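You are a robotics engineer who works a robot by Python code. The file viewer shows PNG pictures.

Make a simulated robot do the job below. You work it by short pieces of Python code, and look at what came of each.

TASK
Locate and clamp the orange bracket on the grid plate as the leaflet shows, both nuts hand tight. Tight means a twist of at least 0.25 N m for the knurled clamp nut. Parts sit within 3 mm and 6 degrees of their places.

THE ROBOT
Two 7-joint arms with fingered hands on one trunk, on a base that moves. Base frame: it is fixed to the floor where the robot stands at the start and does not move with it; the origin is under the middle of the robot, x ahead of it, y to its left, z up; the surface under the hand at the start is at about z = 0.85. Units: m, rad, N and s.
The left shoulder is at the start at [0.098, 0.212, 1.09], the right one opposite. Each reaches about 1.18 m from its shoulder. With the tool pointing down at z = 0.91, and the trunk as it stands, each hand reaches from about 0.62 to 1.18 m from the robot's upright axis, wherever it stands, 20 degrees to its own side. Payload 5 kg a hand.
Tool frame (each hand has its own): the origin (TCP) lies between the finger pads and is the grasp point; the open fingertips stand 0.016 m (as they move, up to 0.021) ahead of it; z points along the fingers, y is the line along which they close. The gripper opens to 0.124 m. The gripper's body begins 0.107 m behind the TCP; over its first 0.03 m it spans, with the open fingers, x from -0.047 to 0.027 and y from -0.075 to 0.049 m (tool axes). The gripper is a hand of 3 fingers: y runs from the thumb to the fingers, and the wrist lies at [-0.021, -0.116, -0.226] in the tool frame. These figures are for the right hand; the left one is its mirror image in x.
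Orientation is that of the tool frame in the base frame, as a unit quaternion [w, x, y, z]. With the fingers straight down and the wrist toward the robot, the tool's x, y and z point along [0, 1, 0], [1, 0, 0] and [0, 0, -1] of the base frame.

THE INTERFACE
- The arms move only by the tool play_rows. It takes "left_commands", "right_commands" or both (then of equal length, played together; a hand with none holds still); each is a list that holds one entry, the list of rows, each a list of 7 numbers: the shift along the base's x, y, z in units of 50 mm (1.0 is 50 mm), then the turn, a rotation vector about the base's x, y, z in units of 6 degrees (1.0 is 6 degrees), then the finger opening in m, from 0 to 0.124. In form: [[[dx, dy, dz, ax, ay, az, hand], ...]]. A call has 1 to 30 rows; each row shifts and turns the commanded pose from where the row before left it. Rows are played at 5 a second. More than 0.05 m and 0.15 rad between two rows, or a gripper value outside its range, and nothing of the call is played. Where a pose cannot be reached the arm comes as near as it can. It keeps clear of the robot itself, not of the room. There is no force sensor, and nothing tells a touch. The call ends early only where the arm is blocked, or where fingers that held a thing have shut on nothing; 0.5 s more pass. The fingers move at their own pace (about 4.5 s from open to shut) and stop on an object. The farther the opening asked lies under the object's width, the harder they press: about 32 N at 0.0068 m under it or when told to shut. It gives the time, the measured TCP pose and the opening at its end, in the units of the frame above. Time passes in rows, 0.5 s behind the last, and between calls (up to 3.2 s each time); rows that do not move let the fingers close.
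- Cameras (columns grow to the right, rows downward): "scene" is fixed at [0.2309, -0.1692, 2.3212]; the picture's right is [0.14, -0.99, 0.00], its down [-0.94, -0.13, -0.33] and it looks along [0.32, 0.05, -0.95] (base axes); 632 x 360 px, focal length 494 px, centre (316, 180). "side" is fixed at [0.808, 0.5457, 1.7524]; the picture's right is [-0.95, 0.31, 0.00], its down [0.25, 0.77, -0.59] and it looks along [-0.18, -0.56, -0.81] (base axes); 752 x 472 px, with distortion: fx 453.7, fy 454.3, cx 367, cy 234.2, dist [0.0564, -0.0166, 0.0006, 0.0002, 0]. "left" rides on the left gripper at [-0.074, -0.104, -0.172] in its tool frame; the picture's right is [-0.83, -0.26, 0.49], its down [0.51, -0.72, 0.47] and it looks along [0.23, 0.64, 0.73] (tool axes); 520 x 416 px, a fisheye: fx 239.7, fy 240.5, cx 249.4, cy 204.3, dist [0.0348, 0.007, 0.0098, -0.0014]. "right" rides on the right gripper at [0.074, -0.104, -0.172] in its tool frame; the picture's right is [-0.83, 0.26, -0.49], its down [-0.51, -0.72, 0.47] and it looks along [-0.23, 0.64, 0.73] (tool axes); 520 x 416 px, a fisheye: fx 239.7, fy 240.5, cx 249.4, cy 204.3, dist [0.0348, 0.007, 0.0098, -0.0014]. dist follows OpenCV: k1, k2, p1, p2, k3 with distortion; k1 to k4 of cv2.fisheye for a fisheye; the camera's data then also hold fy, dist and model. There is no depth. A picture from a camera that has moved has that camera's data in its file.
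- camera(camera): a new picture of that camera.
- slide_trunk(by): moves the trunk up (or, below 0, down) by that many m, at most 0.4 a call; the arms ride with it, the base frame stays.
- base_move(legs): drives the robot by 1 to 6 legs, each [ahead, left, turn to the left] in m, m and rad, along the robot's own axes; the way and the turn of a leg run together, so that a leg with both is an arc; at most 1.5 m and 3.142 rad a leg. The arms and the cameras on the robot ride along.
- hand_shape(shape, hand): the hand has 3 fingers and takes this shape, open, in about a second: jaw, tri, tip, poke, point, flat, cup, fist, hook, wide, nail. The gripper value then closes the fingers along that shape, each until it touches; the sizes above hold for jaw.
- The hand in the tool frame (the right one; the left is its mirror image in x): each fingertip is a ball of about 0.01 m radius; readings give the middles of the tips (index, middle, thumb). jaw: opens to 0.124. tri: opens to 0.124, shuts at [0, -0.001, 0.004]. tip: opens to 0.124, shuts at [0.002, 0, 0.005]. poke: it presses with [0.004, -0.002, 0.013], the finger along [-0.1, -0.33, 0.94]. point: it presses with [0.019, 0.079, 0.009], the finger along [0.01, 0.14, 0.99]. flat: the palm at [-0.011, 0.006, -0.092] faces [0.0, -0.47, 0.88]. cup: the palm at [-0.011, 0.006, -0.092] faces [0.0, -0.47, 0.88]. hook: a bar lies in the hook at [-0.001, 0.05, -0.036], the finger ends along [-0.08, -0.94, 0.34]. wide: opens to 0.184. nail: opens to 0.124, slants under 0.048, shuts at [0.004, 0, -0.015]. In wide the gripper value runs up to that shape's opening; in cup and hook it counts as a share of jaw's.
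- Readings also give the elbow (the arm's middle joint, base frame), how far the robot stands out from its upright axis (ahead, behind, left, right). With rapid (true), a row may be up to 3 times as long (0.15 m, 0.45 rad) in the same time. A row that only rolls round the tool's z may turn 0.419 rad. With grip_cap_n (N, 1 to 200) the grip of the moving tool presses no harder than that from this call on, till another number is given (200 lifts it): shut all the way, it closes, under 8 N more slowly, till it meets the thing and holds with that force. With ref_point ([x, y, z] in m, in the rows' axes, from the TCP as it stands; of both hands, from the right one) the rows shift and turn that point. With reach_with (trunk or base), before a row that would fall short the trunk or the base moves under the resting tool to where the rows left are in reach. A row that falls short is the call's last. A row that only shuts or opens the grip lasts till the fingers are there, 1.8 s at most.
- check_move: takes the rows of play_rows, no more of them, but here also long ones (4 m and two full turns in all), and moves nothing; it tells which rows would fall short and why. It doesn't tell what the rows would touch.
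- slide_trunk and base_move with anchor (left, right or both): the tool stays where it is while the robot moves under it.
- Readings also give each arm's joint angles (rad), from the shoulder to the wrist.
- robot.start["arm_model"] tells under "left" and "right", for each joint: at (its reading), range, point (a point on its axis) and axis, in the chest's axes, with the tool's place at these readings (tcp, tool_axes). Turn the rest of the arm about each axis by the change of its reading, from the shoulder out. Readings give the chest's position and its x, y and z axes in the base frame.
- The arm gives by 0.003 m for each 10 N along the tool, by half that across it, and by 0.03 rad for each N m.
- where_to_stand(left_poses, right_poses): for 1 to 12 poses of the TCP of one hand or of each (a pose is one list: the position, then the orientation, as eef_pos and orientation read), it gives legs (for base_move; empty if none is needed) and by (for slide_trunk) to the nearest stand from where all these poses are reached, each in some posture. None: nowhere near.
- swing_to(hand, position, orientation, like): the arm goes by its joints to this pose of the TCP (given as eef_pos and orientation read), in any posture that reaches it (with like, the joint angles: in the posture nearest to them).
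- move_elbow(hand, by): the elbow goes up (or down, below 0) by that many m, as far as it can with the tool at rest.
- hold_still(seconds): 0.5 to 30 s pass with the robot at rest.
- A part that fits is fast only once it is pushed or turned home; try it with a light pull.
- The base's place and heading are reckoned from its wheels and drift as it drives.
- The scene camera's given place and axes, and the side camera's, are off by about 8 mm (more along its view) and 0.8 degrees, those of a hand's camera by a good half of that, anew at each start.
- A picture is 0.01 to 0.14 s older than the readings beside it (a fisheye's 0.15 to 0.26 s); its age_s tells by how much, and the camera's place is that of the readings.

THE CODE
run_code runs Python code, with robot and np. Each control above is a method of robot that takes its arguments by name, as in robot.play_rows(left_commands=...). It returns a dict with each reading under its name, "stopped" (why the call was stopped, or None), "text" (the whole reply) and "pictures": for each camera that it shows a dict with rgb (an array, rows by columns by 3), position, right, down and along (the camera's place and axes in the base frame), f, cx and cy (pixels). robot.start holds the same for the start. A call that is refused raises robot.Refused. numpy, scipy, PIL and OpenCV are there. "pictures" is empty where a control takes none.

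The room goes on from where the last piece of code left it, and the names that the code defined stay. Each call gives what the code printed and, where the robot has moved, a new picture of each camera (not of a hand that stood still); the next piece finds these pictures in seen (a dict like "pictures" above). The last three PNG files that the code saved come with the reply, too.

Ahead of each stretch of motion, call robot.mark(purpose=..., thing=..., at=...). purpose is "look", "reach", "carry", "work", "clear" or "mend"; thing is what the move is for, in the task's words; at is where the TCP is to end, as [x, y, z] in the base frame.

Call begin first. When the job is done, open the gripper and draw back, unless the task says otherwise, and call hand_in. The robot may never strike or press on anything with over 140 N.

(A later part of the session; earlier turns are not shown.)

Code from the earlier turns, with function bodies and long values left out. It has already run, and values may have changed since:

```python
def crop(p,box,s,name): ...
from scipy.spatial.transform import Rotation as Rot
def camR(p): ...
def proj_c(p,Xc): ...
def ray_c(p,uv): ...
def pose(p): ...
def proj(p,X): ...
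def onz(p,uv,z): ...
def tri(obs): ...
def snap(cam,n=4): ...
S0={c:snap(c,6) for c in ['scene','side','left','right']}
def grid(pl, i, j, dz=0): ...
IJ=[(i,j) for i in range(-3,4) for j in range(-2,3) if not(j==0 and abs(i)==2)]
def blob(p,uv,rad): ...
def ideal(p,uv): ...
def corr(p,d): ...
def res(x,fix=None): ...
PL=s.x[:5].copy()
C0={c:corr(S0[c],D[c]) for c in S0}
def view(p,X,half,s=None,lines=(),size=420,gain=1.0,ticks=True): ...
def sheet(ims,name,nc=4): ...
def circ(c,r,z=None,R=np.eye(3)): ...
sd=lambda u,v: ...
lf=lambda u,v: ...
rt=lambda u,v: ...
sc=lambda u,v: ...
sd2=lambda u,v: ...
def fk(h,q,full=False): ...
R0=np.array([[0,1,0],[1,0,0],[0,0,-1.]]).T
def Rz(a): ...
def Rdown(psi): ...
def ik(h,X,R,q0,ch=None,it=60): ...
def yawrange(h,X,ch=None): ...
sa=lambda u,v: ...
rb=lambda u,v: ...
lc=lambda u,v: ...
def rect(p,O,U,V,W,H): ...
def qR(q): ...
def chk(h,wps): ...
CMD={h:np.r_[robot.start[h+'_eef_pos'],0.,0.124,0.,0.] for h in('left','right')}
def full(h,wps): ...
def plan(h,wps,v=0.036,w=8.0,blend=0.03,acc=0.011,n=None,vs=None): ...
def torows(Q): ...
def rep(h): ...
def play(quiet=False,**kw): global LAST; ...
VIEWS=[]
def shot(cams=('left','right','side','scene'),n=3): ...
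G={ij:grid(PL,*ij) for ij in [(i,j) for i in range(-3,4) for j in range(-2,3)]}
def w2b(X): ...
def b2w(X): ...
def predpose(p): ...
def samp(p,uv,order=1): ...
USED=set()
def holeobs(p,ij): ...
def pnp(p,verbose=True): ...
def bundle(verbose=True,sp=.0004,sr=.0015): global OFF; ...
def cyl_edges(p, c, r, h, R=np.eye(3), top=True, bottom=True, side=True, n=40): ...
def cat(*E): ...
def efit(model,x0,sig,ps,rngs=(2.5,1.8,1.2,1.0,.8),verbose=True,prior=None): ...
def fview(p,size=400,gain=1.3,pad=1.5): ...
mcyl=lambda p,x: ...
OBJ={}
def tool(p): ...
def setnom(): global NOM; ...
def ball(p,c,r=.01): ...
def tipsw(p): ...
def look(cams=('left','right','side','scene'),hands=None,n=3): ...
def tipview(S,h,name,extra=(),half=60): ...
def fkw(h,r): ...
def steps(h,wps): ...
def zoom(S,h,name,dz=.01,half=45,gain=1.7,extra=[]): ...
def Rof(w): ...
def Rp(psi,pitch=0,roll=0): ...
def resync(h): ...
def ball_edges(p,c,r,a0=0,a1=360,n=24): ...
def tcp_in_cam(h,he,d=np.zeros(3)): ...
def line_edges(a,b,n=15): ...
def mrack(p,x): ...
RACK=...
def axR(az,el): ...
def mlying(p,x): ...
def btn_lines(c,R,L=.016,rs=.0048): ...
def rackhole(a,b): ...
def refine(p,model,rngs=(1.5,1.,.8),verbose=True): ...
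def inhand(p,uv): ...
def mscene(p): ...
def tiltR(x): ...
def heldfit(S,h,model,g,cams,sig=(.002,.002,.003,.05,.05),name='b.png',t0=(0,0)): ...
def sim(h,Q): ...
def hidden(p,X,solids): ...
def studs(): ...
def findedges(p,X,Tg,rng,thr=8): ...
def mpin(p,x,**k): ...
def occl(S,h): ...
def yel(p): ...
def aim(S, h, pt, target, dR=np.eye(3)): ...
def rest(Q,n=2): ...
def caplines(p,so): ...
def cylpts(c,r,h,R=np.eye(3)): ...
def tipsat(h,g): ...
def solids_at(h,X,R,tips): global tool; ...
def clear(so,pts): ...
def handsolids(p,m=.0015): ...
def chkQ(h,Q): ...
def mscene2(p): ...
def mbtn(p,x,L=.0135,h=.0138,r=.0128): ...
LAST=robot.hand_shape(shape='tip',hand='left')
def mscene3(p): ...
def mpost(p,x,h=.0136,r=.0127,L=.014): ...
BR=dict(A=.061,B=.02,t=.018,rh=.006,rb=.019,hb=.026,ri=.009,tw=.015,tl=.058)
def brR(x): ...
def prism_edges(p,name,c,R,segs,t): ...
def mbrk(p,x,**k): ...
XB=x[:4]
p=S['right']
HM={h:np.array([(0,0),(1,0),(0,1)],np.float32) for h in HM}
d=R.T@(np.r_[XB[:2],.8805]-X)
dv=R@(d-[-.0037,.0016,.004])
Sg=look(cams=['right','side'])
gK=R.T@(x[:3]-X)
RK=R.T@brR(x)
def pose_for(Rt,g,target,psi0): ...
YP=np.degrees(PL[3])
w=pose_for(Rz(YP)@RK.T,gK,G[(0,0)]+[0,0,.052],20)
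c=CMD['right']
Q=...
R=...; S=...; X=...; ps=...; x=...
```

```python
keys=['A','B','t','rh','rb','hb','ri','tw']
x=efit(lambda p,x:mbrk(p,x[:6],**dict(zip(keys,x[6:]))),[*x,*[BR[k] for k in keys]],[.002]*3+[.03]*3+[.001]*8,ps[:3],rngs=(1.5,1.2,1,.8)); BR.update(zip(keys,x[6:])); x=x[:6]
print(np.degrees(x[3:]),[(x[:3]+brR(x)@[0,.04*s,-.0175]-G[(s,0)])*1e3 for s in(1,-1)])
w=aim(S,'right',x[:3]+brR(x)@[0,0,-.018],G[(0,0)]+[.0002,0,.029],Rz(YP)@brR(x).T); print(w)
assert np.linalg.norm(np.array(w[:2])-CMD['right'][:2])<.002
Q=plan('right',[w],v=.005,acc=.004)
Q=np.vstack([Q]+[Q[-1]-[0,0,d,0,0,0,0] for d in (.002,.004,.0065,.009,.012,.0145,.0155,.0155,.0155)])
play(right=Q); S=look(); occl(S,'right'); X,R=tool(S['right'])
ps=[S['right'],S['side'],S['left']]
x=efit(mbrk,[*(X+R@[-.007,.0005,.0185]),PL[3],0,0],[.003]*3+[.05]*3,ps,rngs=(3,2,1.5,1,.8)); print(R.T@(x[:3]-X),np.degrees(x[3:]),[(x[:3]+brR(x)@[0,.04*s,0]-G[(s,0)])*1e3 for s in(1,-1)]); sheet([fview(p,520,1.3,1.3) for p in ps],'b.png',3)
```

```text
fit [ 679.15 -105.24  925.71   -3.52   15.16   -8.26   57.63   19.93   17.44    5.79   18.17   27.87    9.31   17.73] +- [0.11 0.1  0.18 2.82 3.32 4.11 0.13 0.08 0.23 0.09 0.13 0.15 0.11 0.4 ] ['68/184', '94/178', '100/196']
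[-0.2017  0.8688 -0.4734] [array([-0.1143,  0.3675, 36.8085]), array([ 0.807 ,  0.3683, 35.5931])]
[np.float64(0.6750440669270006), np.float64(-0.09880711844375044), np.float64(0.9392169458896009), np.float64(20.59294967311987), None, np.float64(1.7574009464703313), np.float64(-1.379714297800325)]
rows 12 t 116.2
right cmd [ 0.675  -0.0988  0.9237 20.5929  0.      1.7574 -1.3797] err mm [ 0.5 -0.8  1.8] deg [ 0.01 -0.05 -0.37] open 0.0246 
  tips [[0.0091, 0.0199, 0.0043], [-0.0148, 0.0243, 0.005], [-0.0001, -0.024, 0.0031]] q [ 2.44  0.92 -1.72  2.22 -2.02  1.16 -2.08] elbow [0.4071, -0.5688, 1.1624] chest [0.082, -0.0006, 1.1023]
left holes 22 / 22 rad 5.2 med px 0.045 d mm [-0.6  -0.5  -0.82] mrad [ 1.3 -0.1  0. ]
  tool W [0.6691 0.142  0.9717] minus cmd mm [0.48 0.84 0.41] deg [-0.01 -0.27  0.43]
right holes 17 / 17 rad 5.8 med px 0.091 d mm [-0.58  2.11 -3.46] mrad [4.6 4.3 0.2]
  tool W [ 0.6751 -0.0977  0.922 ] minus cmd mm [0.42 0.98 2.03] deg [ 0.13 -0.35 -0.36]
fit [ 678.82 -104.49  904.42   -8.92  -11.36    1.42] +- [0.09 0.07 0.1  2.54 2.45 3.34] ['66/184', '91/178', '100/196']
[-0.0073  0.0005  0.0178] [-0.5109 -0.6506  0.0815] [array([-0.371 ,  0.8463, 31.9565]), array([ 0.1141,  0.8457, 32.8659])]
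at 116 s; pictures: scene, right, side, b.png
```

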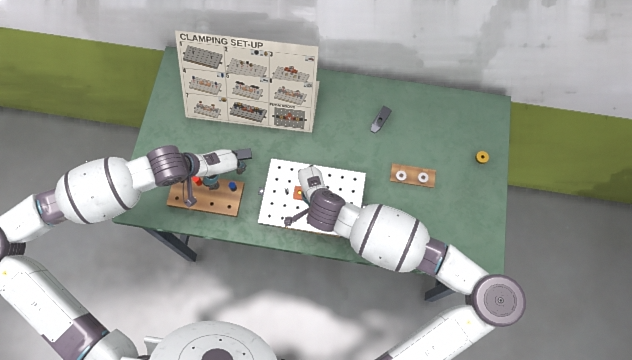

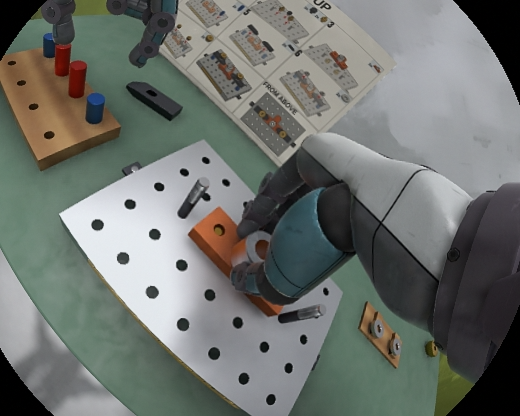

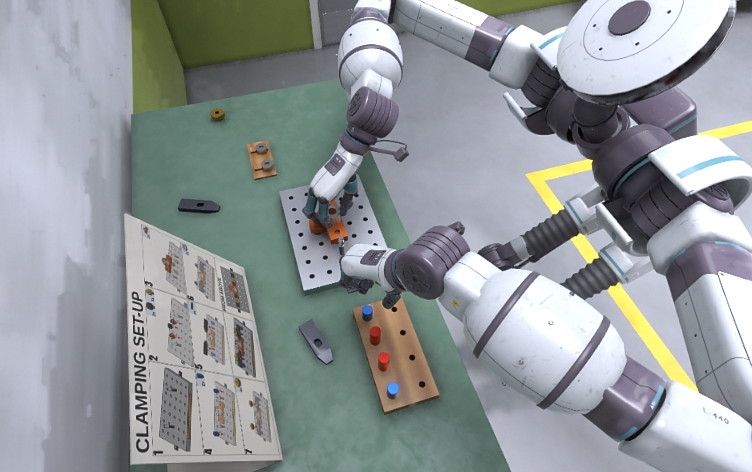

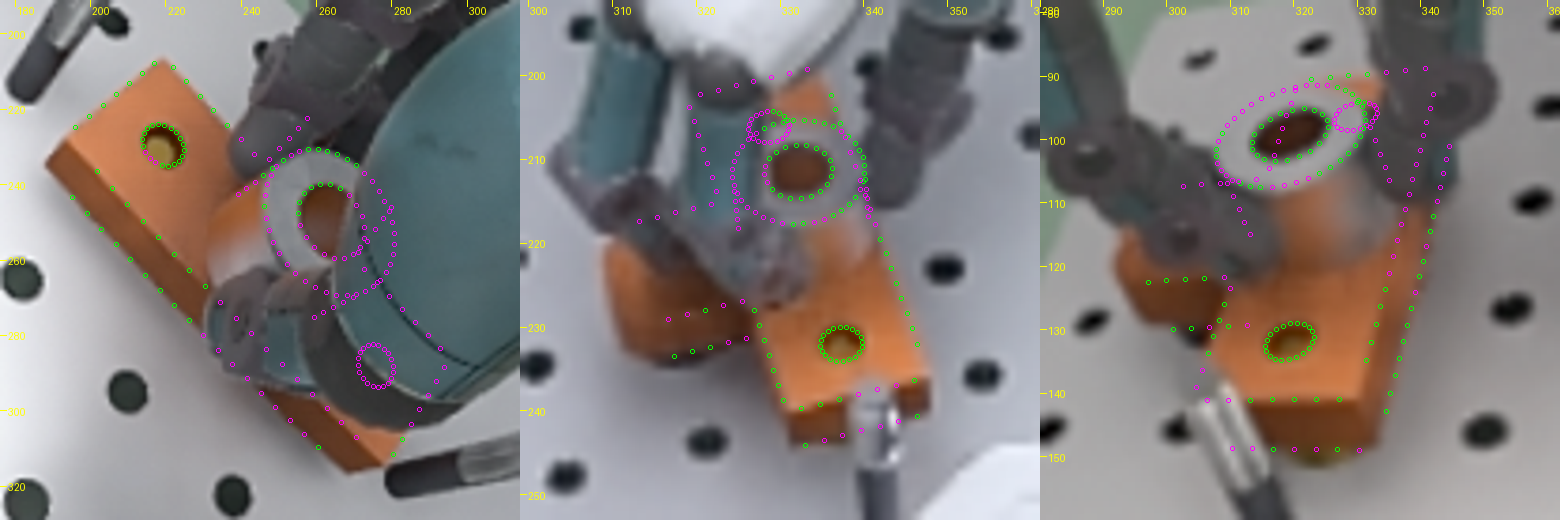

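```python
USED|={(0,0)}
c=CMD['right'].copy()
robot.mark(purpose='clear',thing='orange bracket',at=[.76,-.46,1.02])
play(right=steps('right',[(None,c[1]-.0005,c[2]-.0006),(None,None,None,None,.05)]),quiet=True)
LAST=robot.hand_shape(shape='jaw',hand='left'); CMD['left'][4]=.124
HP=rackhole(.03,-.0825); GB=np.array([.0038,.003,.004])
tg=w2b(HP+[0,0,.021]-Rp(-48,2.5)@GB)-[.0005,.0007,0]
QR=plan('right',[(None,None,1.0),(.76,-.46,1.02,8,.06,0,0)],vs=[.022,.036],blend=[(.035,.06)],acc=.009)
QL=plan('left',[(tg[0],tg[1],.95,-48,.04,2.5),(*tg,)],vs=[.002,.012],blend=.01,acc=.004); QL[1:,4]=.04; QL=rest(QL); print(len(QL),len(QR))
robot.mark(purpose='reach',thing='blue heel post',at=list(map(float,tg)))
play(left=QL,right=QR)
S=look(hands=['left']); zoom(S,'left','a.png'); occl(S,'left'); X,R=tool(S['left'])
x=efit(lambda p,x:mpost(p,[*x,0,0],.0316,.0105,0),[*HP[:2],.8986],[.002,.002,1e-4],[S['left'],S['side']]); print('post',R.T@(x-[0,0,.011]-X),'hole',R.T@(HP+[0,0,.021]-X))
x=efit(mbrk,[*(G[(0,0)]+[0,0,.032]),PL[3],0,0],[.002]*3+[.03]*3,[S[c] for c in S]); print((x[:3]-G[(0,0)])*1e3,np.degrees(x[3:]))
```

```text
19 19
rows 18 t 122.7
left cmd [  0.6676   0.141    0.8954 -48.       0.04     2.5      0.    ] err mm [-0.2  0.7 -1.1] deg [0.36 0.13 0.46] open 0.0403 
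  tips [[-0.008, 0.0302, 0.0051], [0.0153, 0.03, 0.0052], [-0.0003, -0.0307, 0.0042]] q [ 2.46  1.07 -1.82  2.15  1.46 -0.82  0.32] elbow [0.3542, 0.6118, 1.1502] chest [0.0816, 0.0006, 1.102]
right cmd [ 0.76 -0.46  1.02  8.    0.06  0.    0.  ] err mm [ 0.3 -0.9  0. ] deg [-0.23 -0.26 -0.3 ] open 0.0588 
  tips [[0.0083, 0.0385, 0.0052], [-0.0154, 0.0392, 0.0044], [-0.001, -0.0392, 0.003]] q [ 2.54  1.3  -1.65  1.77 -1.66  1.19 -2.78] elbow [0.248, -0.6642, 1.1393] chest [0.0816, 0.0006, 1.102]
left holes 20 / 20 rad 5.33 med px 0.044 d mm [-0.12  0.37 -0.76] mrad [ 0.  -1.1 -0.5]
  tool W [0.6671 0.1416 0.8914] minus cmd mm [-0.06  0.37 -0.19] deg [0.31 0.06 0.43]
fit [672.71 141.97 898.6 ] +- [0.09 0.11 0.09] ['31/70', '57/70']
post [0.0044 0.0033 0.004 ] hole [0.0044 0.0032 0.0038]
fit [ 679.04 -105.54  904.06   -6.37   -4.92    3.58] +- [0.08 0.14 0.1  2.01 2.22 3.41] ['130/196', '12/178', '141/178', '142/184']
[ 0.0891 -0.1997 32.0549] [-0.3651 -0.2817  0.2052]
at 123 s; pictures: scene, right, left, side, a.png
```

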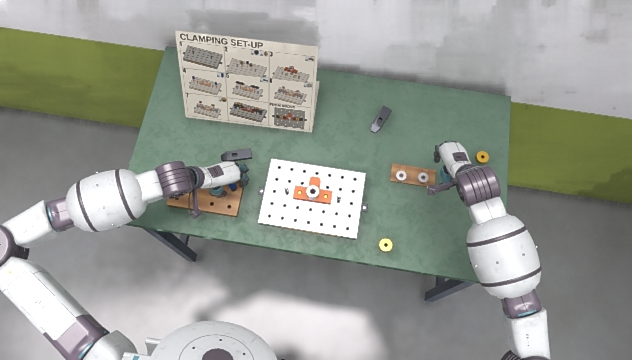

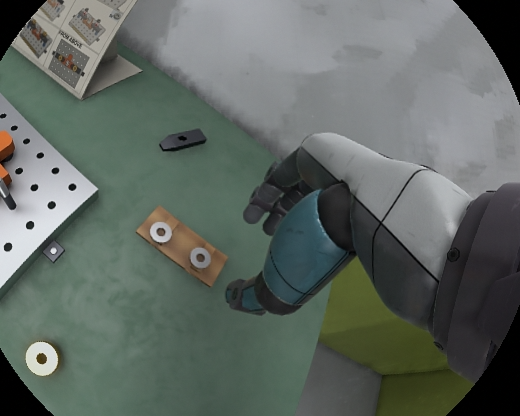

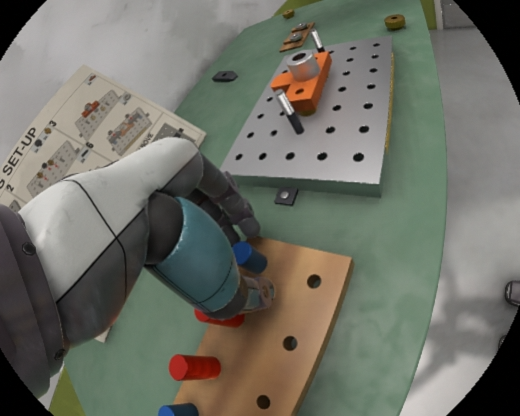

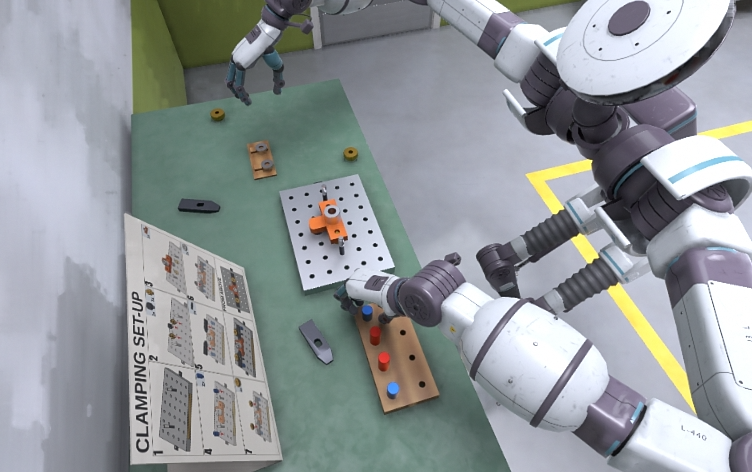

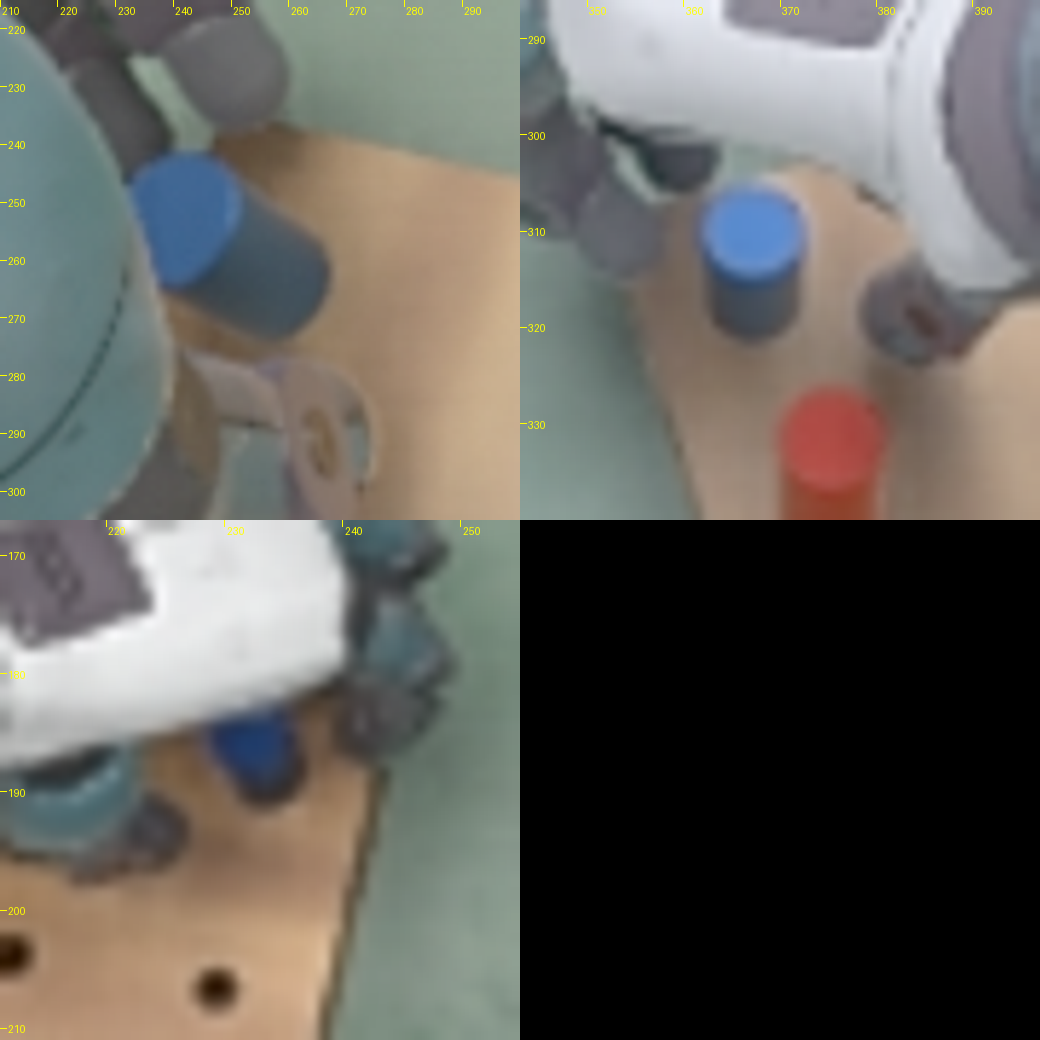

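```python
mblue=lambda p,x,L=0:mpost(p,x,.0316,.0105,L)
c=CMD['left'][:3]+R@[.0004,.0002,0]
play(left=steps('left',[(*c,None,.033),(None,None,None,None,0.)]+[(None,)*5]*3),grip_cap_n=12)
Sg=look(cams=['left','side'])
tg=w2b(G[(-3,0)]+[0,0,.021+.021]-Rp(-10,2.5)@GB)-[.0006,.0006,0]
robot.mark(purpose='carry',thing='blue heel post',at=[float(tg[0]),float(tg[1]),.901])
play(left=steps('left',[(None,None,c[2]+d) for d in (.0015,.004,.007,.0105,.014,.018)]))
if not LAST['stopped'] and LAST['left_opening']>.009:
    Q=rest(plan('left',[(c[0],c[1],1.005),(tg[0],tg[1]-.004,1.005,-10),(*tg,)],vs=[.024,.036,.018],blend=[(.045,.05),(.022,.025)],acc=.009))
    play(left=Q); S=look(); occl(S,'left')
    xp=heldfit(S,'left',mblue,GB-[0,0,.011],['left','side','right']); print('   end',((xp[:3]-tiltR(xp[3:5])[:,2]*.046-G[(-3,0)])*1e3).round(2),'top',(xp[:3]-G[(-3,0)])*1e3)
    sheet([view(V['left'],(249,256),26,size=450,gain=1.8) for V in (Sg,S)],'a.png',2)
```

```text
rows 5 t 125.3
left cmd [  0.668    0.1411   0.8954 -48.       0.       2.5      0.    ] err mm [ 0.5  0.1 -2. ] deg [0.25 0.09 0.46] open 0.0136 
  tips [[-0.0084, 0.014, 0.0056], [0.0162, 0.0163, 0.0051], [-0.0002, -0.0183, 0.0036]] q [ 2.46  1.07 -1.82  2.15  1.47 -0.82  0.31] elbow [0.3515, 0.6161, 1.149] chest [0.0818, 0.0006, 1.1019]
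left holes 20 / 20 rad 5.24 med px 0.042 d mm [ 0.12 -0.02 -0.78] mrad [-1.9 -1.6 -0.3]
  tool W [0.668  0.1417 0.8914] minus cmd mm [ 0.38  0.42 -0.29] deg [0.27 0.01 0.42]
rows 6 t 126.9
left cmd [  0.668    0.1411   0.9134 -48.       0.       2.5      0.    ] err mm [-0.1 -0.4  0.1] deg [0.36 0.13 0.46] open 0.0125 
  tips [[-0.0088, 0.0129, 0.0051], [0.0162, 0.0148, 0.005], [-0.0002, -0.0183, 0.0036]] q [ 2.49  1.07 -1.82  2.14  1.5  -0.84  0.3 ] elbow [0.3515, 0.6158, 1.1579] chest [0.0816, -0.0008, 1.1041]
rows 23 t 131.7
left cmd [  0.6731  -0.2293   0.9216 -10.       0.       2.5      0.    ] err mm [-0.6  1.6 -0.2] deg [ 0.04 -0.11  0.18] open 0.0138 
  tips [[-0.0088, 0.0129, 0.0037], [0.0162, 0.0148, 0.005], [0.0, -0.0169, 0.0031]] q [ 2.53  0.14 -1.79  1.87  1.13 -1.33  1.66] elbow [0.5539, 0.2464, 1.24] chest [0.0819, -0.0002, 1.1019]
left holes 12 / 12 rad 5.59 med px 0.048 d mm [ 2.51 -0.31 -1.42] mrad [-2.2 -3.1  1. ]
  tool W [ 0.6737 -0.2282  0.9177] minus cmd mm [ 0.96  0.91 -0.16] deg [ 0.28 -0.22  0.15]
right no plate
  tool W [ 0.7602 -0.4604  1.0186] minus cmd mm [ 0.5  -0.55  2.37] deg [-0.28 -0.24 -0.35]
fit [ 673.39 -223.41  926.16  -41.46  -33.04] +- [0.17 0.15 0.23 7.39 8.99] ['13/70', '39/70', '38/70']
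in tool [ 4.71 -0.76 -8.47] tilt deg [-2.4 -1.9] axis in tool [ 0.041  0.007 -0.999]
   end [-2.24  0.01  8.22] top [-3.762  1.912 54.153]
at 132 s; pictures: scene, left, side, b.png, a.png
```

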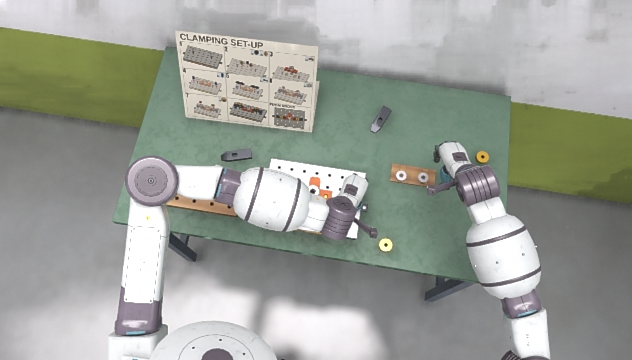

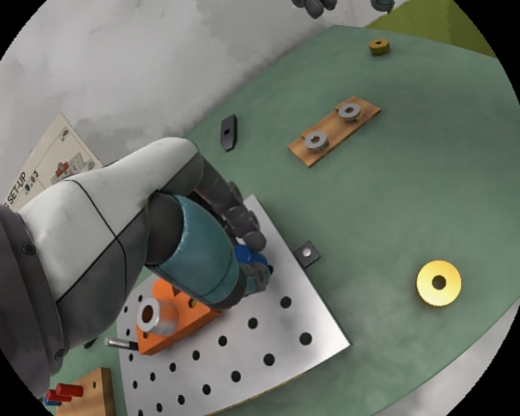

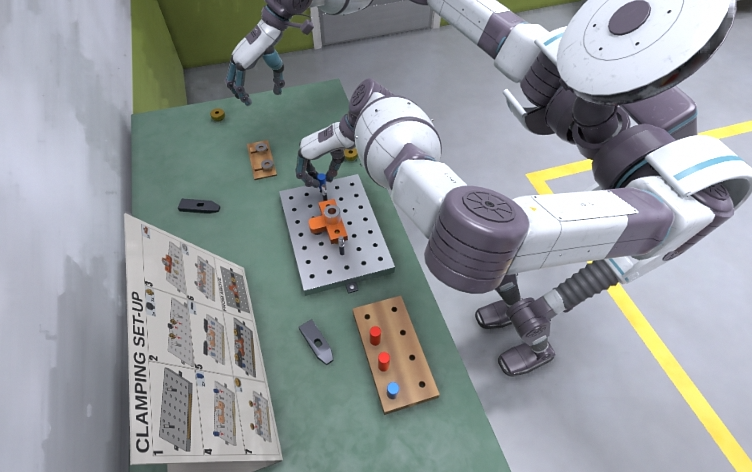

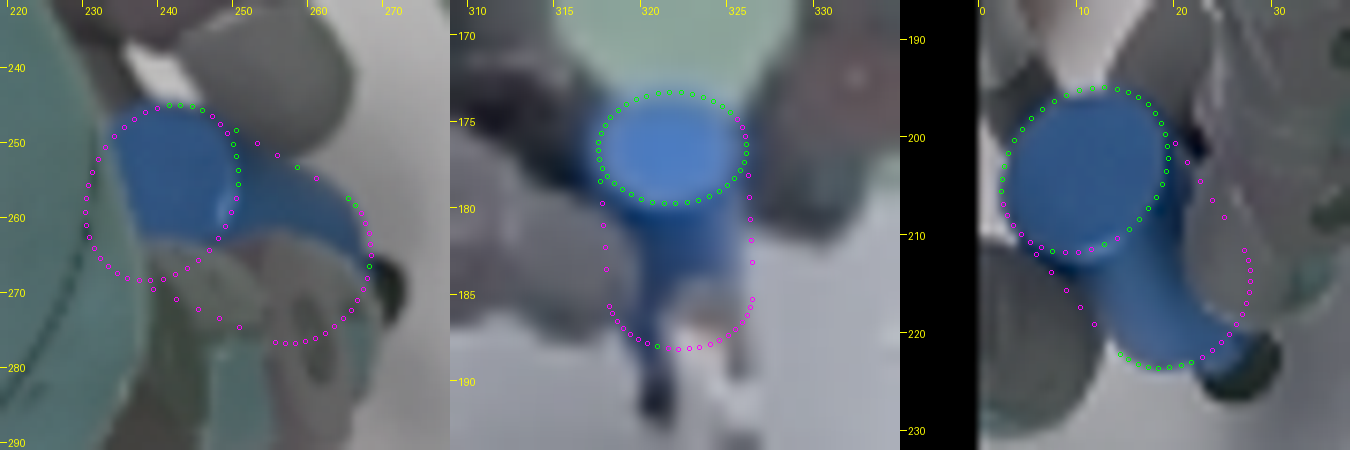

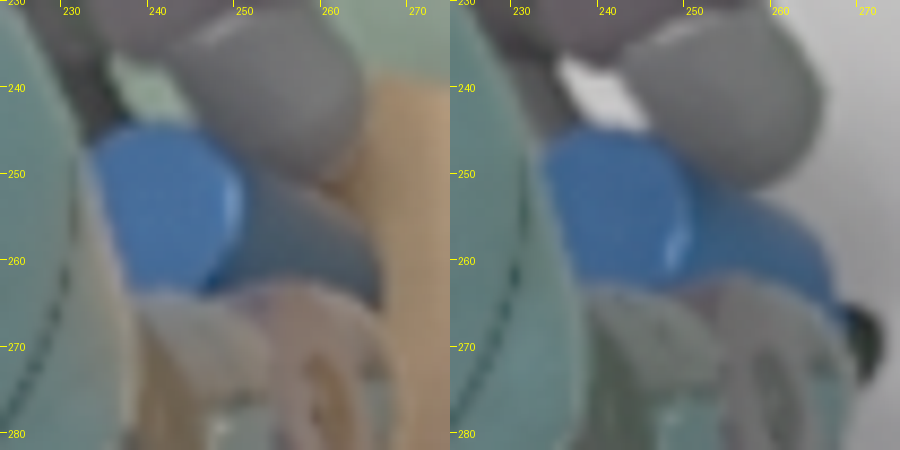

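```python
def mplate(p,x=(.1,.15),holes=True):
    R=Rz(YP); c=[G[(0,0)]+R@[a*x[0],b*x[1],0] for a,b in((-1,-1),(-1,1),(1,1),(1,-1))]; p['self']=[]
    E=[line_edges(c[i],c[(i+1)%4],24) for i in range(4)]
    if holes: E+=[cyl_edges(p,G[ij],.0057,0,bottom=False,side=False,n=10) for ij in IJ if ij not in USED]
    return cat(*E)
PX=efit(lambda p,x:mplate(p,x,False),[.1,.15],[.002]*2,[S0['right'],VIEWS[1]['left'],VIEWS[1]['right'],C0['side']])
def placed(): 
    R=Rz(YP); c=G[(0,0)]
    return [('cap',c+R@[0,-.045,.02],c+R@[0,.045,.02],.028),('cap',c+R@[0,0,.02],c+R@[.04,0,.02],.026),('cyl',c,c+[0,0,.062],.021)]
def occl(S,h):
    for c in S: S[c]['occ']=handsolids(S[h])+studs()+(handsolids(S[c]) if c in CMD and c!=h else [])
def refplate(p):
    o=p.get('occ',[]); p['occ']=o+placed(); refine(p,lambda p:mplate(p,PX),rngs=(3,2,1.2,1,.8)); p['occ']=o
occl(S,'left'); refplate(S['right']); fview(S['right'],600,1.2,.4).save('a.png'); refplate(S['left'])
S['left']['occ']=handsolids(S['left'],-.001)[:8]; S['left']['mask']=[[(200,200),(228,230),(239,263),(255,260),(266,266),(270,290),(200,300)]]
for cams in(['left','right'],['side','right'],['left','side','right']):
    xp=heldfit(S,'left',lambda p,x:mblue(p,x,.014),[.0047,0,-.0075],cams); print('   end',((xp[:3]-tiltR(xp[3:5])[:,2]*.046-G[(-3,0)])*1e3).round(2),'top',(xp[:3]-G[(-3,0)])*1e3)
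```

```text
fit [105.19 150.17] +- [0.05 0.06] ['92/96', '88/96', '65/96', '96/96']
refine [ 1.08  0.74 -0.81  0.41 -1.21  1.9 ] 86 / 91 tool [ 0.7612 -0.4593  1.0177] minus cmd [1.52 0.5  1.42]
refine [-0.18  0.08  0.59  0.65  1.11 -0.81] 237 / 240 tool [ 0.6736 -0.2284  0.9182] minus cmd [0.78 0.71 0.34]
fit [ 673.86 -223.32  927.17  -42.42  -53.98] +- [0.13 0.18 0.27 6.33 8.45] ['21/87', '42/87']
in tool [ 5.1  -0.15 -8.95] tilt deg [-2.4 -3.1] axis in tool [ 0.037 -0.014 -0.999]
   end [-0.81  0.05  9.27] top [-3.2939  1.9999 55.1615]
fit [ 674.1  -222.75  926.7   -78.78  -55.53] +- [0.1  0.17 0.22 8.15 6.66] ['42/87', '44/87']
in tool [ 5.7  -0.03 -8.48] tilt deg [-4.5 -3.2] axis in tool [ 0.072 -0.022 -0.997]
   end [-0.5  -1.05  8.91] top [-3.0501  2.5733 54.6968]
fit [ 674.03 -223.06  926.65  -50.9   -60.56] +- [0.1  0.11 0.18 5.   7.12] ['22/87', '43/87', '43/87']
in tool [ 5.39 -0.05 -8.42] tilt deg [-2.9 -3.5] axis in tool [ 0.044 -0.022 -0.999]
   end [-0.34 -0.07  8.78] top [-3.1217  2.269  54.6403]
at 132 s; pictures: a.png, b.png
```

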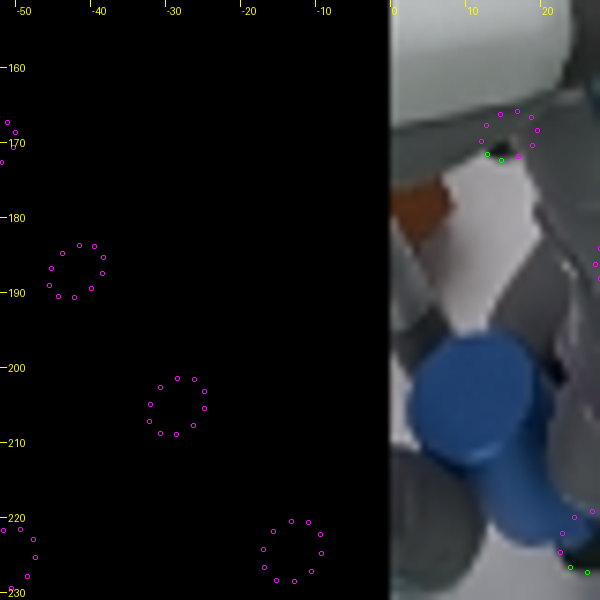

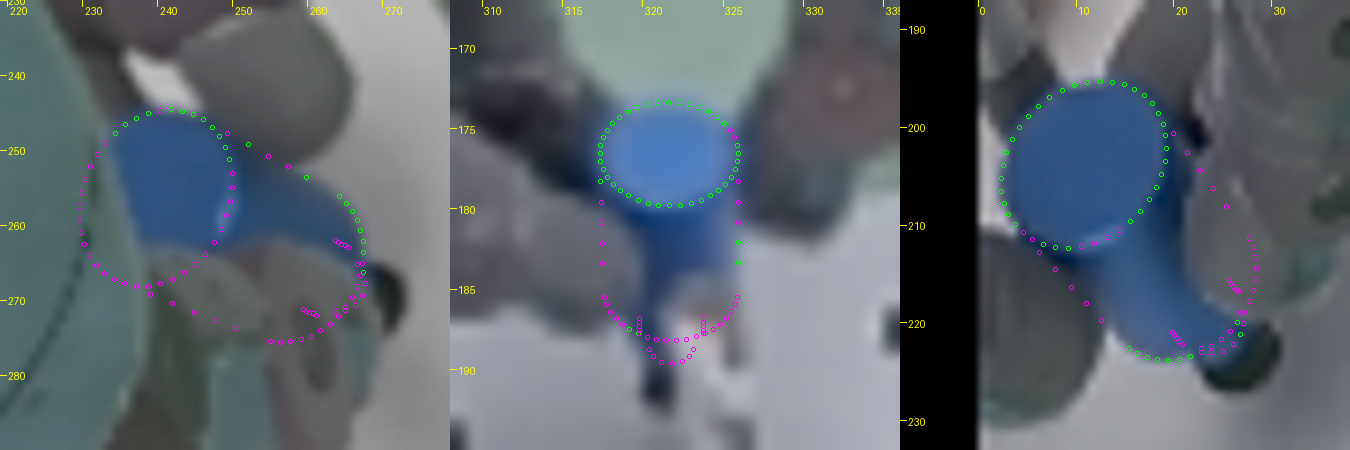

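```python
LM=[[(200,200),(228,230),(239,263),(255,260),(266,266),(270,290),(200,300)]]
def seeblue(ij,g,cams,L=.014):
    S=look(hands=['left']); occl(S,'left')
    if 'right' in cams: refplate(S['right'])
    refplate(S['left']); S['left']['occ']=handsolids(S['left'],-.001)[:8]; S['left']['mask']=LM
    xp=heldfit(S,'left',lambda p,x:mblue(p,x,L),g,cams); e=xp[:3]-tiltR(xp[3:5])[:,2]*.046-G[ij]; print('   end',(e*1e3).round(2),'top',(xp[:3]-G[ij])*1e3); return S,xp,e
ij=(-3,0)
w=aim(S,'left',xp[:3]-tiltR(xp[3:5]*.9)[:,2]*.046,G[ij]+[0,0,.003],tiltR(-xp[3:5]*.9)); print(w)
play(left=rest(plan('left',[w],v=.006,acc=.004),1))
S,xp,e=seeblue(ij,[.0052,0,-.0082],['left','side','right'],0)
if np.linalg.norm(e[:2])<.0015:
    c=CMD['left'].copy(); tot=e[2]+.0143
    play(left=steps('left',[(c[0]-e[0]*.6,c[1]-e[1]*.6,c[2]-.0015)]+[(None,None,c[2]-tot*d) for d in (.24,.42,.62,.82,.95,1,1)]))
    S,xp,e=seeblue(ij,[.0052,0,-.0082],['left','side','right'],0)
```

```text
[np.float64(0.6757707548795745), np.float64(-0.2311681611925178), np.float64(0.9157795896095141), np.float64(-10.026164483324255), None, np.float64(-1.0320615190698892), np.float64(2.0413456248378496)]
rows 6 t 133.2
left cmd [  0.6758  -0.2312   0.9158 -10.0262   0.      -1.0321   2.0413] err mm [ 0.3  1.6 -0.3] deg [ 0.14 -0.06  0.23] open 0.0138 
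  tips [[-0.0088, 0.0127, 0.0054], [0.0162, 0.0148, 0.005], [-0.0012, -0.0168, 0.0029]] q [ 2.52  0.12 -1.78  1.81  1.2  -1.34  1.59] elbow [0.5568, 0.2361, 1.2374] chest [0.082, -0.0003, 1.1019]
left holes 11 / 11 rad 5.58 med px 0.037 d mm [ 0.15  0.76 -1.32] mrad [-0.1 -3.5  0.8]
  tool W [ 0.6768 -0.2297  0.9123] minus cmd mm [1.35 1.25 0.26] deg [ 0.34 -0.2   0.2 ]
refine [ 1.73  1.08 -1.22  0.26 -1.76  1.25] 71 / 76 tool [ 0.7618 -0.4589  1.0172] minus cmd [2.13 0.89 0.97]
refine [ 0.14 -0.05  0.43 -0.49  1.26 -0.1 ] 239 / 247 tool [ 0.6767 -0.2299  0.9125] minus cmd [1.31 1.06 0.51]
fit [ 678.05 -224.73  921.37  -13.8     6.63] +- [0.1  0.1  0.16 5.03 8.14] ['22/70', '44/70', '40/70']
in tool [ 5.7   0.26 -8.6 ] tilt deg [-0.8  0.4] axis in tool [ 0.056 -0.012 -0.998]
   end [ 0.59 -0.04  3.36] top [ 0.8928  0.5929 49.3595]
rows 8 t 135.0
left cmd [  0.6754  -0.2311   0.8981 -10.0262   0.      -1.0321   2.0413] err mm [ 0.1 -0.2  0.5] deg [ 0.14 -0.05  0.06] open 0.0138 
  tips [[-0.0088, 0.0127, 0.0054], [0.0156, 0.0147, 0.0039], [-0.0014, -0.0184, 0.0032]] q [ 2.5   0.12 -1.8   1.81  1.18 -1.34  1.61] elbow [0.559, 0.234, 1.224] chest [0.0817, -0.0003, 1.1019]
left holes 11 / 11 rad 5.66 med px 0.044 d mm [ 1.08 -0.7   0.18] mrad [-3.  -2.7 -0. ]
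  tool W [ 0.676  -0.2306  0.8955] minus cmd mm [0.9  0.39 1.08] deg [ 0.29 -0.15  0.2 ]
refine [ 1.72  1.08 -1.63  0.63 -1.57  1.71] 71 / 75 tool [ 0.7616 -0.4589  1.0171] minus cmd [1.92 0.92 0.82]
refine [-0.2  -0.02  0.24  0.76  0.16 -0.23] 202 / 209 tool [ 0.6759 -0.2307  0.8957] minus cmd [0.8  0.23 1.34]
fit [ 676.91 -225.99  904.04   14.16  -14.89] +- [0.1  0.11 0.2  5.04 8.58] ['23/70', '41/70', '43/70']
in tool [ 5.18  0.08 -8.13] tilt deg [ 0.8 -0.9] axis in tool [ 0.024 -0.028 -0.999]
   end [  0.44  -0.02 -13.95] top [-0.2433 -0.6679 32.0372]
at 135 s; pictures: scene, left, side, b.png
```

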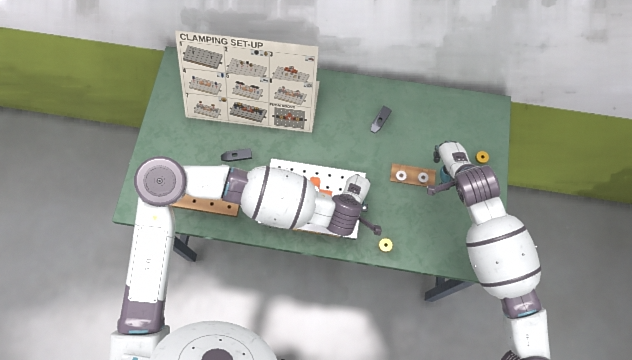

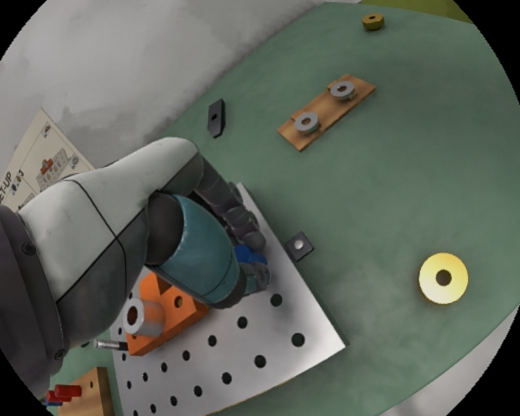

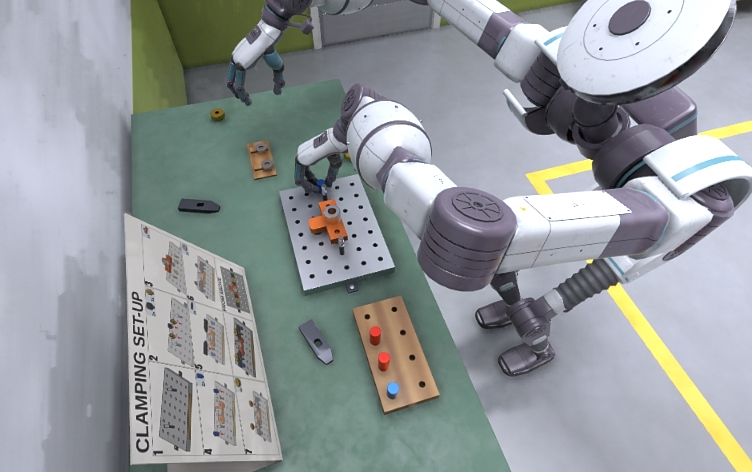

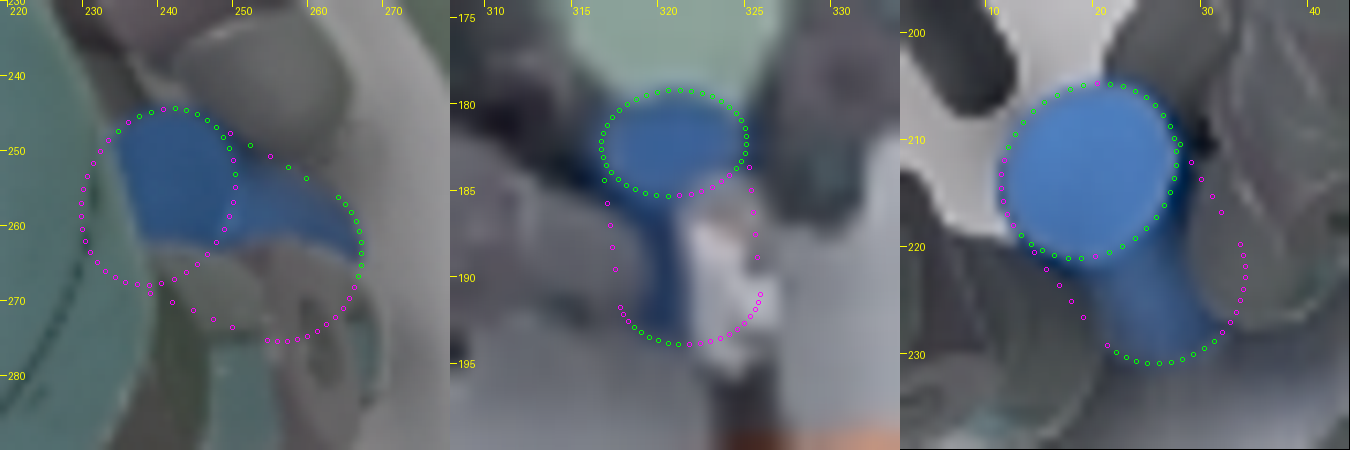

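```python
USED.add((-3,0)); c=CMD['left'].copy()
HP=rackhole(.03,.0825); GB=np.array([.0045,.001,.004])
tg=w2b(HP+[0,0,.0205]-Rp(-18,0)@GB)-[0,.0004,0]
robot.mark(purpose='clear',thing='blue heel post',at=[float(c[0]),float(c[1]),.985])
play(left=steps('left',[(None,None,None,None,.03)]),quiet=True)
robot.mark(purpose='reach',thing='second blue heel post',at=list(map(float,tg)))
play(left=rest(plan('left',[(None,None,.985,None,.036),(tg[0],tg[1],.975,-18,.038,0,0),(*tg,)],vs=[.022,.042,.018],blend=[(.025,.05),(.04,.03)],acc=.009)))
S=look(hands=['left']); occl(S,'left'); zoom(S,'left','a.png')
def mscene4(p): p['self']=[]; return cat(mrack(p,RACK),mcyl(p,OBJ['redR']),mcyl(p,OBJ['redL']),*[cyl_edges(p,rackhole(-.03,b),.0058,0,bottom=False,side=False,n=16) for b in(-.0825,-.0275,.0275,.0825)])
refine(S['left'],mscene4); X,R=tool(S['left']); hh=R.T@(HP+[0,0,.0205]-X); print('hole',hh)
```

```text
rows 26 t 141.7
left cmd [  0.6732   0.3025   0.895  -18.       0.038    0.       0.    ] err mm [ 1.3  0.4 -1.3] deg [ 0.23 -0.12  0.5 ] open 0.0383 
  tips [[-0.0094, 0.0282, 0.0048], [0.0162, 0.027, 0.004], [0.0014, -0.0288, 0.0031]] q [ 2.53  1.31 -1.88  2.17  1.27 -1.    0.66] elbow [0.2495, 0.6664, 1.1323] chest [0.0826, -0.0015, 1.1012]
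left holes 11 / 11 rad 5.27 med px 0.028 d mm [-1.24 -1.56 -1.19] mrad [-0.  -2.9 -1.6]
  tool W [0.673  0.3027 0.8903] minus cmd mm [ 0.25  0.   -0.96] deg [ 0.27 -0.11  0.44]
refine [ 0.13  0.66  0.08  0.32  1.32 -0.13] 217 / 248 tool [0.6731 0.3031 0.8903] minus cmd [ 0.29  0.42 -1.  ]
hole [0.0044 0.0008 0.003 ]
at 142 s; pictures: scene, left, side, a.png
```

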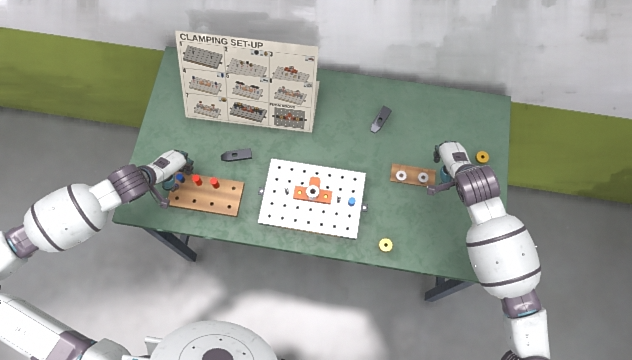

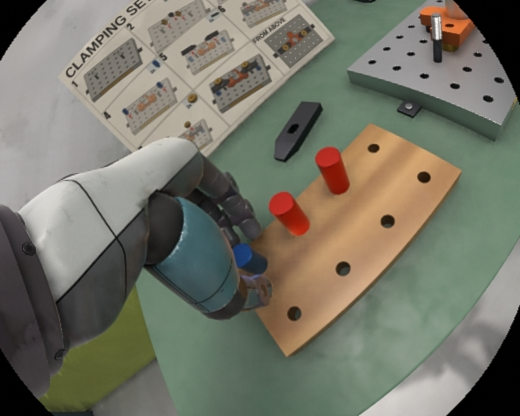

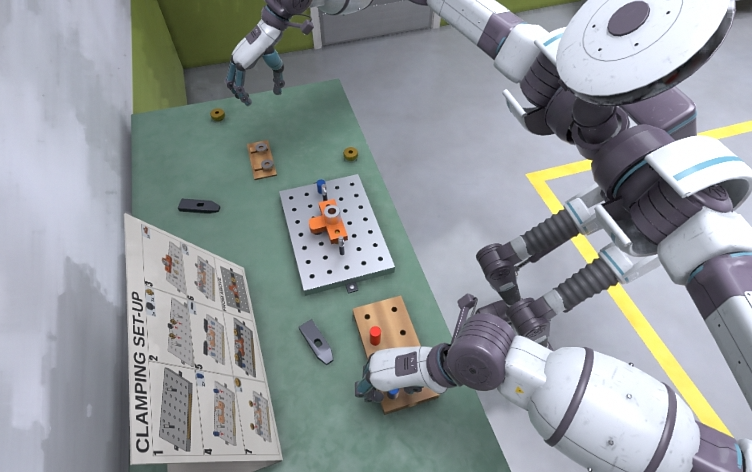

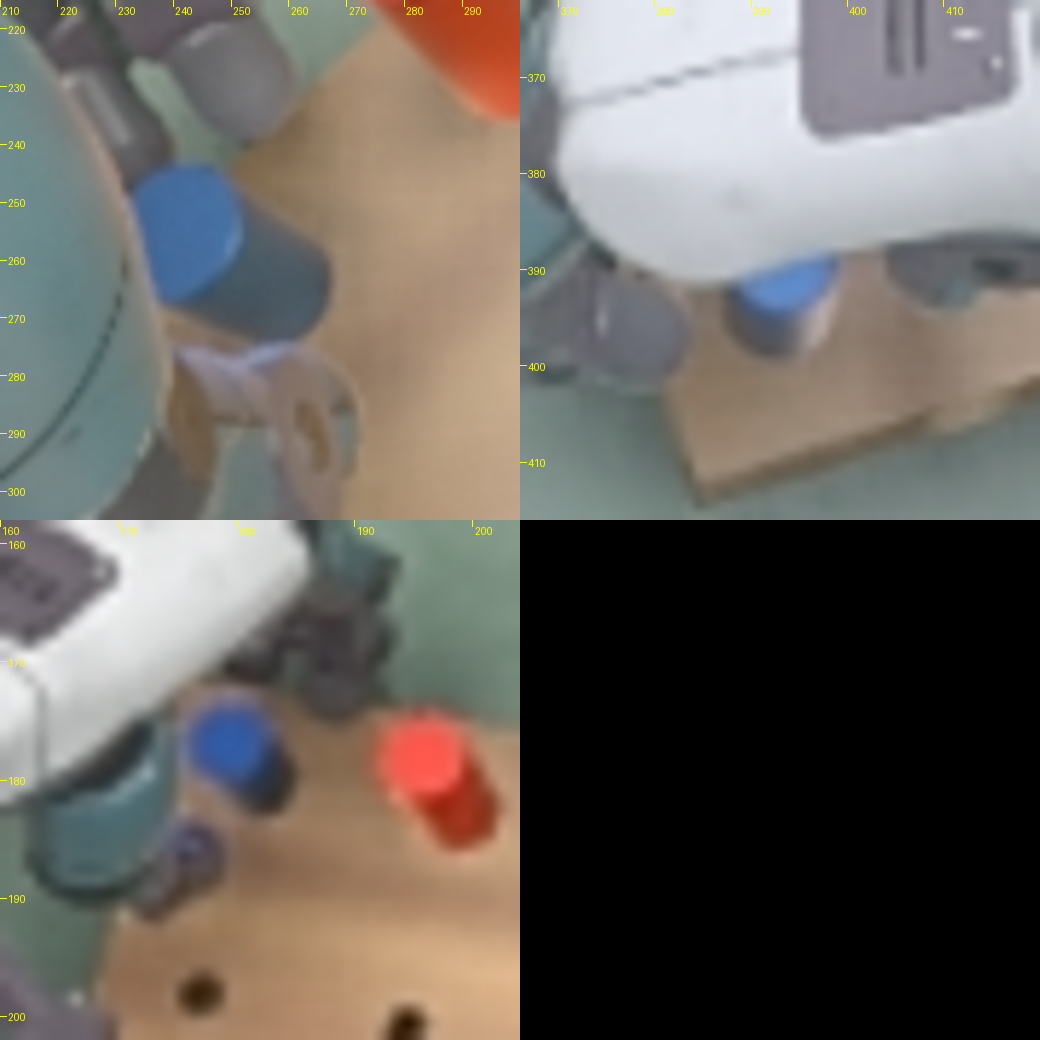

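```python
c=CMD['left'][:3].copy(); ij=(3,0)
play(left=steps('left',[(None,None,None,None,0.)]+[(None,)*5]*3),grip_cap_n=12)
Sg=look(cams=['left','side'])
tg=w2b(G[ij]+[0,0,.0195+.021]-Rp(-9,0,1)@[.0048,.0005,.004])-[.0006,.0006,0]
robot.mark(purpose='carry',thing='second blue heel post',at=[float(tg[0]),float(tg[1]),.899])
play(left=steps('left',[(None,None,c[2]+d) for d in (.0015,.004,.007,.0105,.014,.018)]))
if not LAST['stopped'] and LAST['left_opening']>.009:
    Q=rest(plan('left',[(c[0],c[1],.985),(tg[0],tg[1],.985,-9,None,0,1),(*tg,)],vs=[.024,.036,.018],blend=[(.03,.03),(.03,.025)],acc=.009))
    play(left=Q); S,xp,e=seeblue(ij,[.005,.0003,-.0085],['left','side'])
    sheet([view(V['left'],(249,256),26,size=450,gain=1.8) for V in (Sg,S)],'a.png',2)
```

```text
rows 4 t 143.9
left cmd [  0.6732   0.3025   0.895  -18.       0.       0.       0.    ] err mm [ 1.3  0.3 -1.2] deg [ 0.23 -0.12  0.5 ] open 0.0118 
  tips [[-0.0085, 0.0126, 0.0051], [0.0157, 0.0151, 0.0048], [-0.0002, -0.0184, 0.003]] q [ 2.53  1.31 -1.88  2.17  1.27 -1.    0.66] elbow [0.2487, 0.6647, 1.1307] chest [0.0825, -0.0015, 1.1013]
left holes 12 / 12 rad 5.33 med px 0.038 d mm [-0.61 -1.09 -0.52] mrad [ 0.3 -2.3 -0.5]
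  tool W [0.6737 0.3029 0.891 ] minus cmd mm [ 0.92  0.24 -0.26] deg [ 0.24 -0.14  0.37]
rows 6 t 145.5
left cmd [  0.6732   0.3025   0.913  -18.       0.       0.       0.    ] err mm [-0.1 -0.5 -1.2] deg [ 0.23 -0.12  0.5 ] open 0.0119 
  tips [[-0.0085, 0.0126, 0.0051], [0.015, 0.0161, 0.0046], [-0.0002, -0.0184, 0.003]] q [ 2.55  1.31 -1.85  2.17  1.3  -1.03  0.64] elbow [0.2489, 0.6645, 1.1347] chest [0.0824, -0.0014, 1.1013]
rows 19 t 149.4
left cmd [ 0.6793  0.0091  0.9202 -9.      0.      0.      1.    ] err mm [ 0.6  0.5 -0.9] deg [-0.03 -0.08  0.24] open 0.012 
  tips [[-0.0085, 0.0126, 0.0051], [0.015, 0.0161, 0.0046], [-0.0002, -0.0184, 0.003]] q [ 2.54  0.65 -1.82  2.15  1.12 -1.28  1.45] elbow [0.4806, 0.4726, 1.2209] chest [0.0826, -0.0001, 1.1018]
left holes 18 / 18 rad 5.76 med px 0.063 d mm [ 0.68 -1.3  -0.71] mrad [-2.1  0.7 -2.6]
  tool W [0.6798 0.0096 0.916 ] minus cmd mm [ 0.9   0.26 -0.4 ] deg [-0.02 -0.07  0.23]
refine [ 0.17 -0.02  0.18 -0.7   0.34  0.34] 277 / 277 tool [0.6798 0.0096 0.9161] minus cmd [ 0.93  0.29 -0.29]
fit [681.27  14.87 924.31  -5.29  22.02] +- [0.15 0.12 0.2  5.59 9.67] ['22/87', '55/87']
in tool [ 5.57  0.64 -8.08] tilt deg [-0.3  1.3] axis in tool [ 0.026  0.021 -0.999]
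   end [-0.49 -0.02  6.31] top [ 0.5273  0.219  52.3026]
at 149 s; pictures: scene, left, side, b.png, a.png
```

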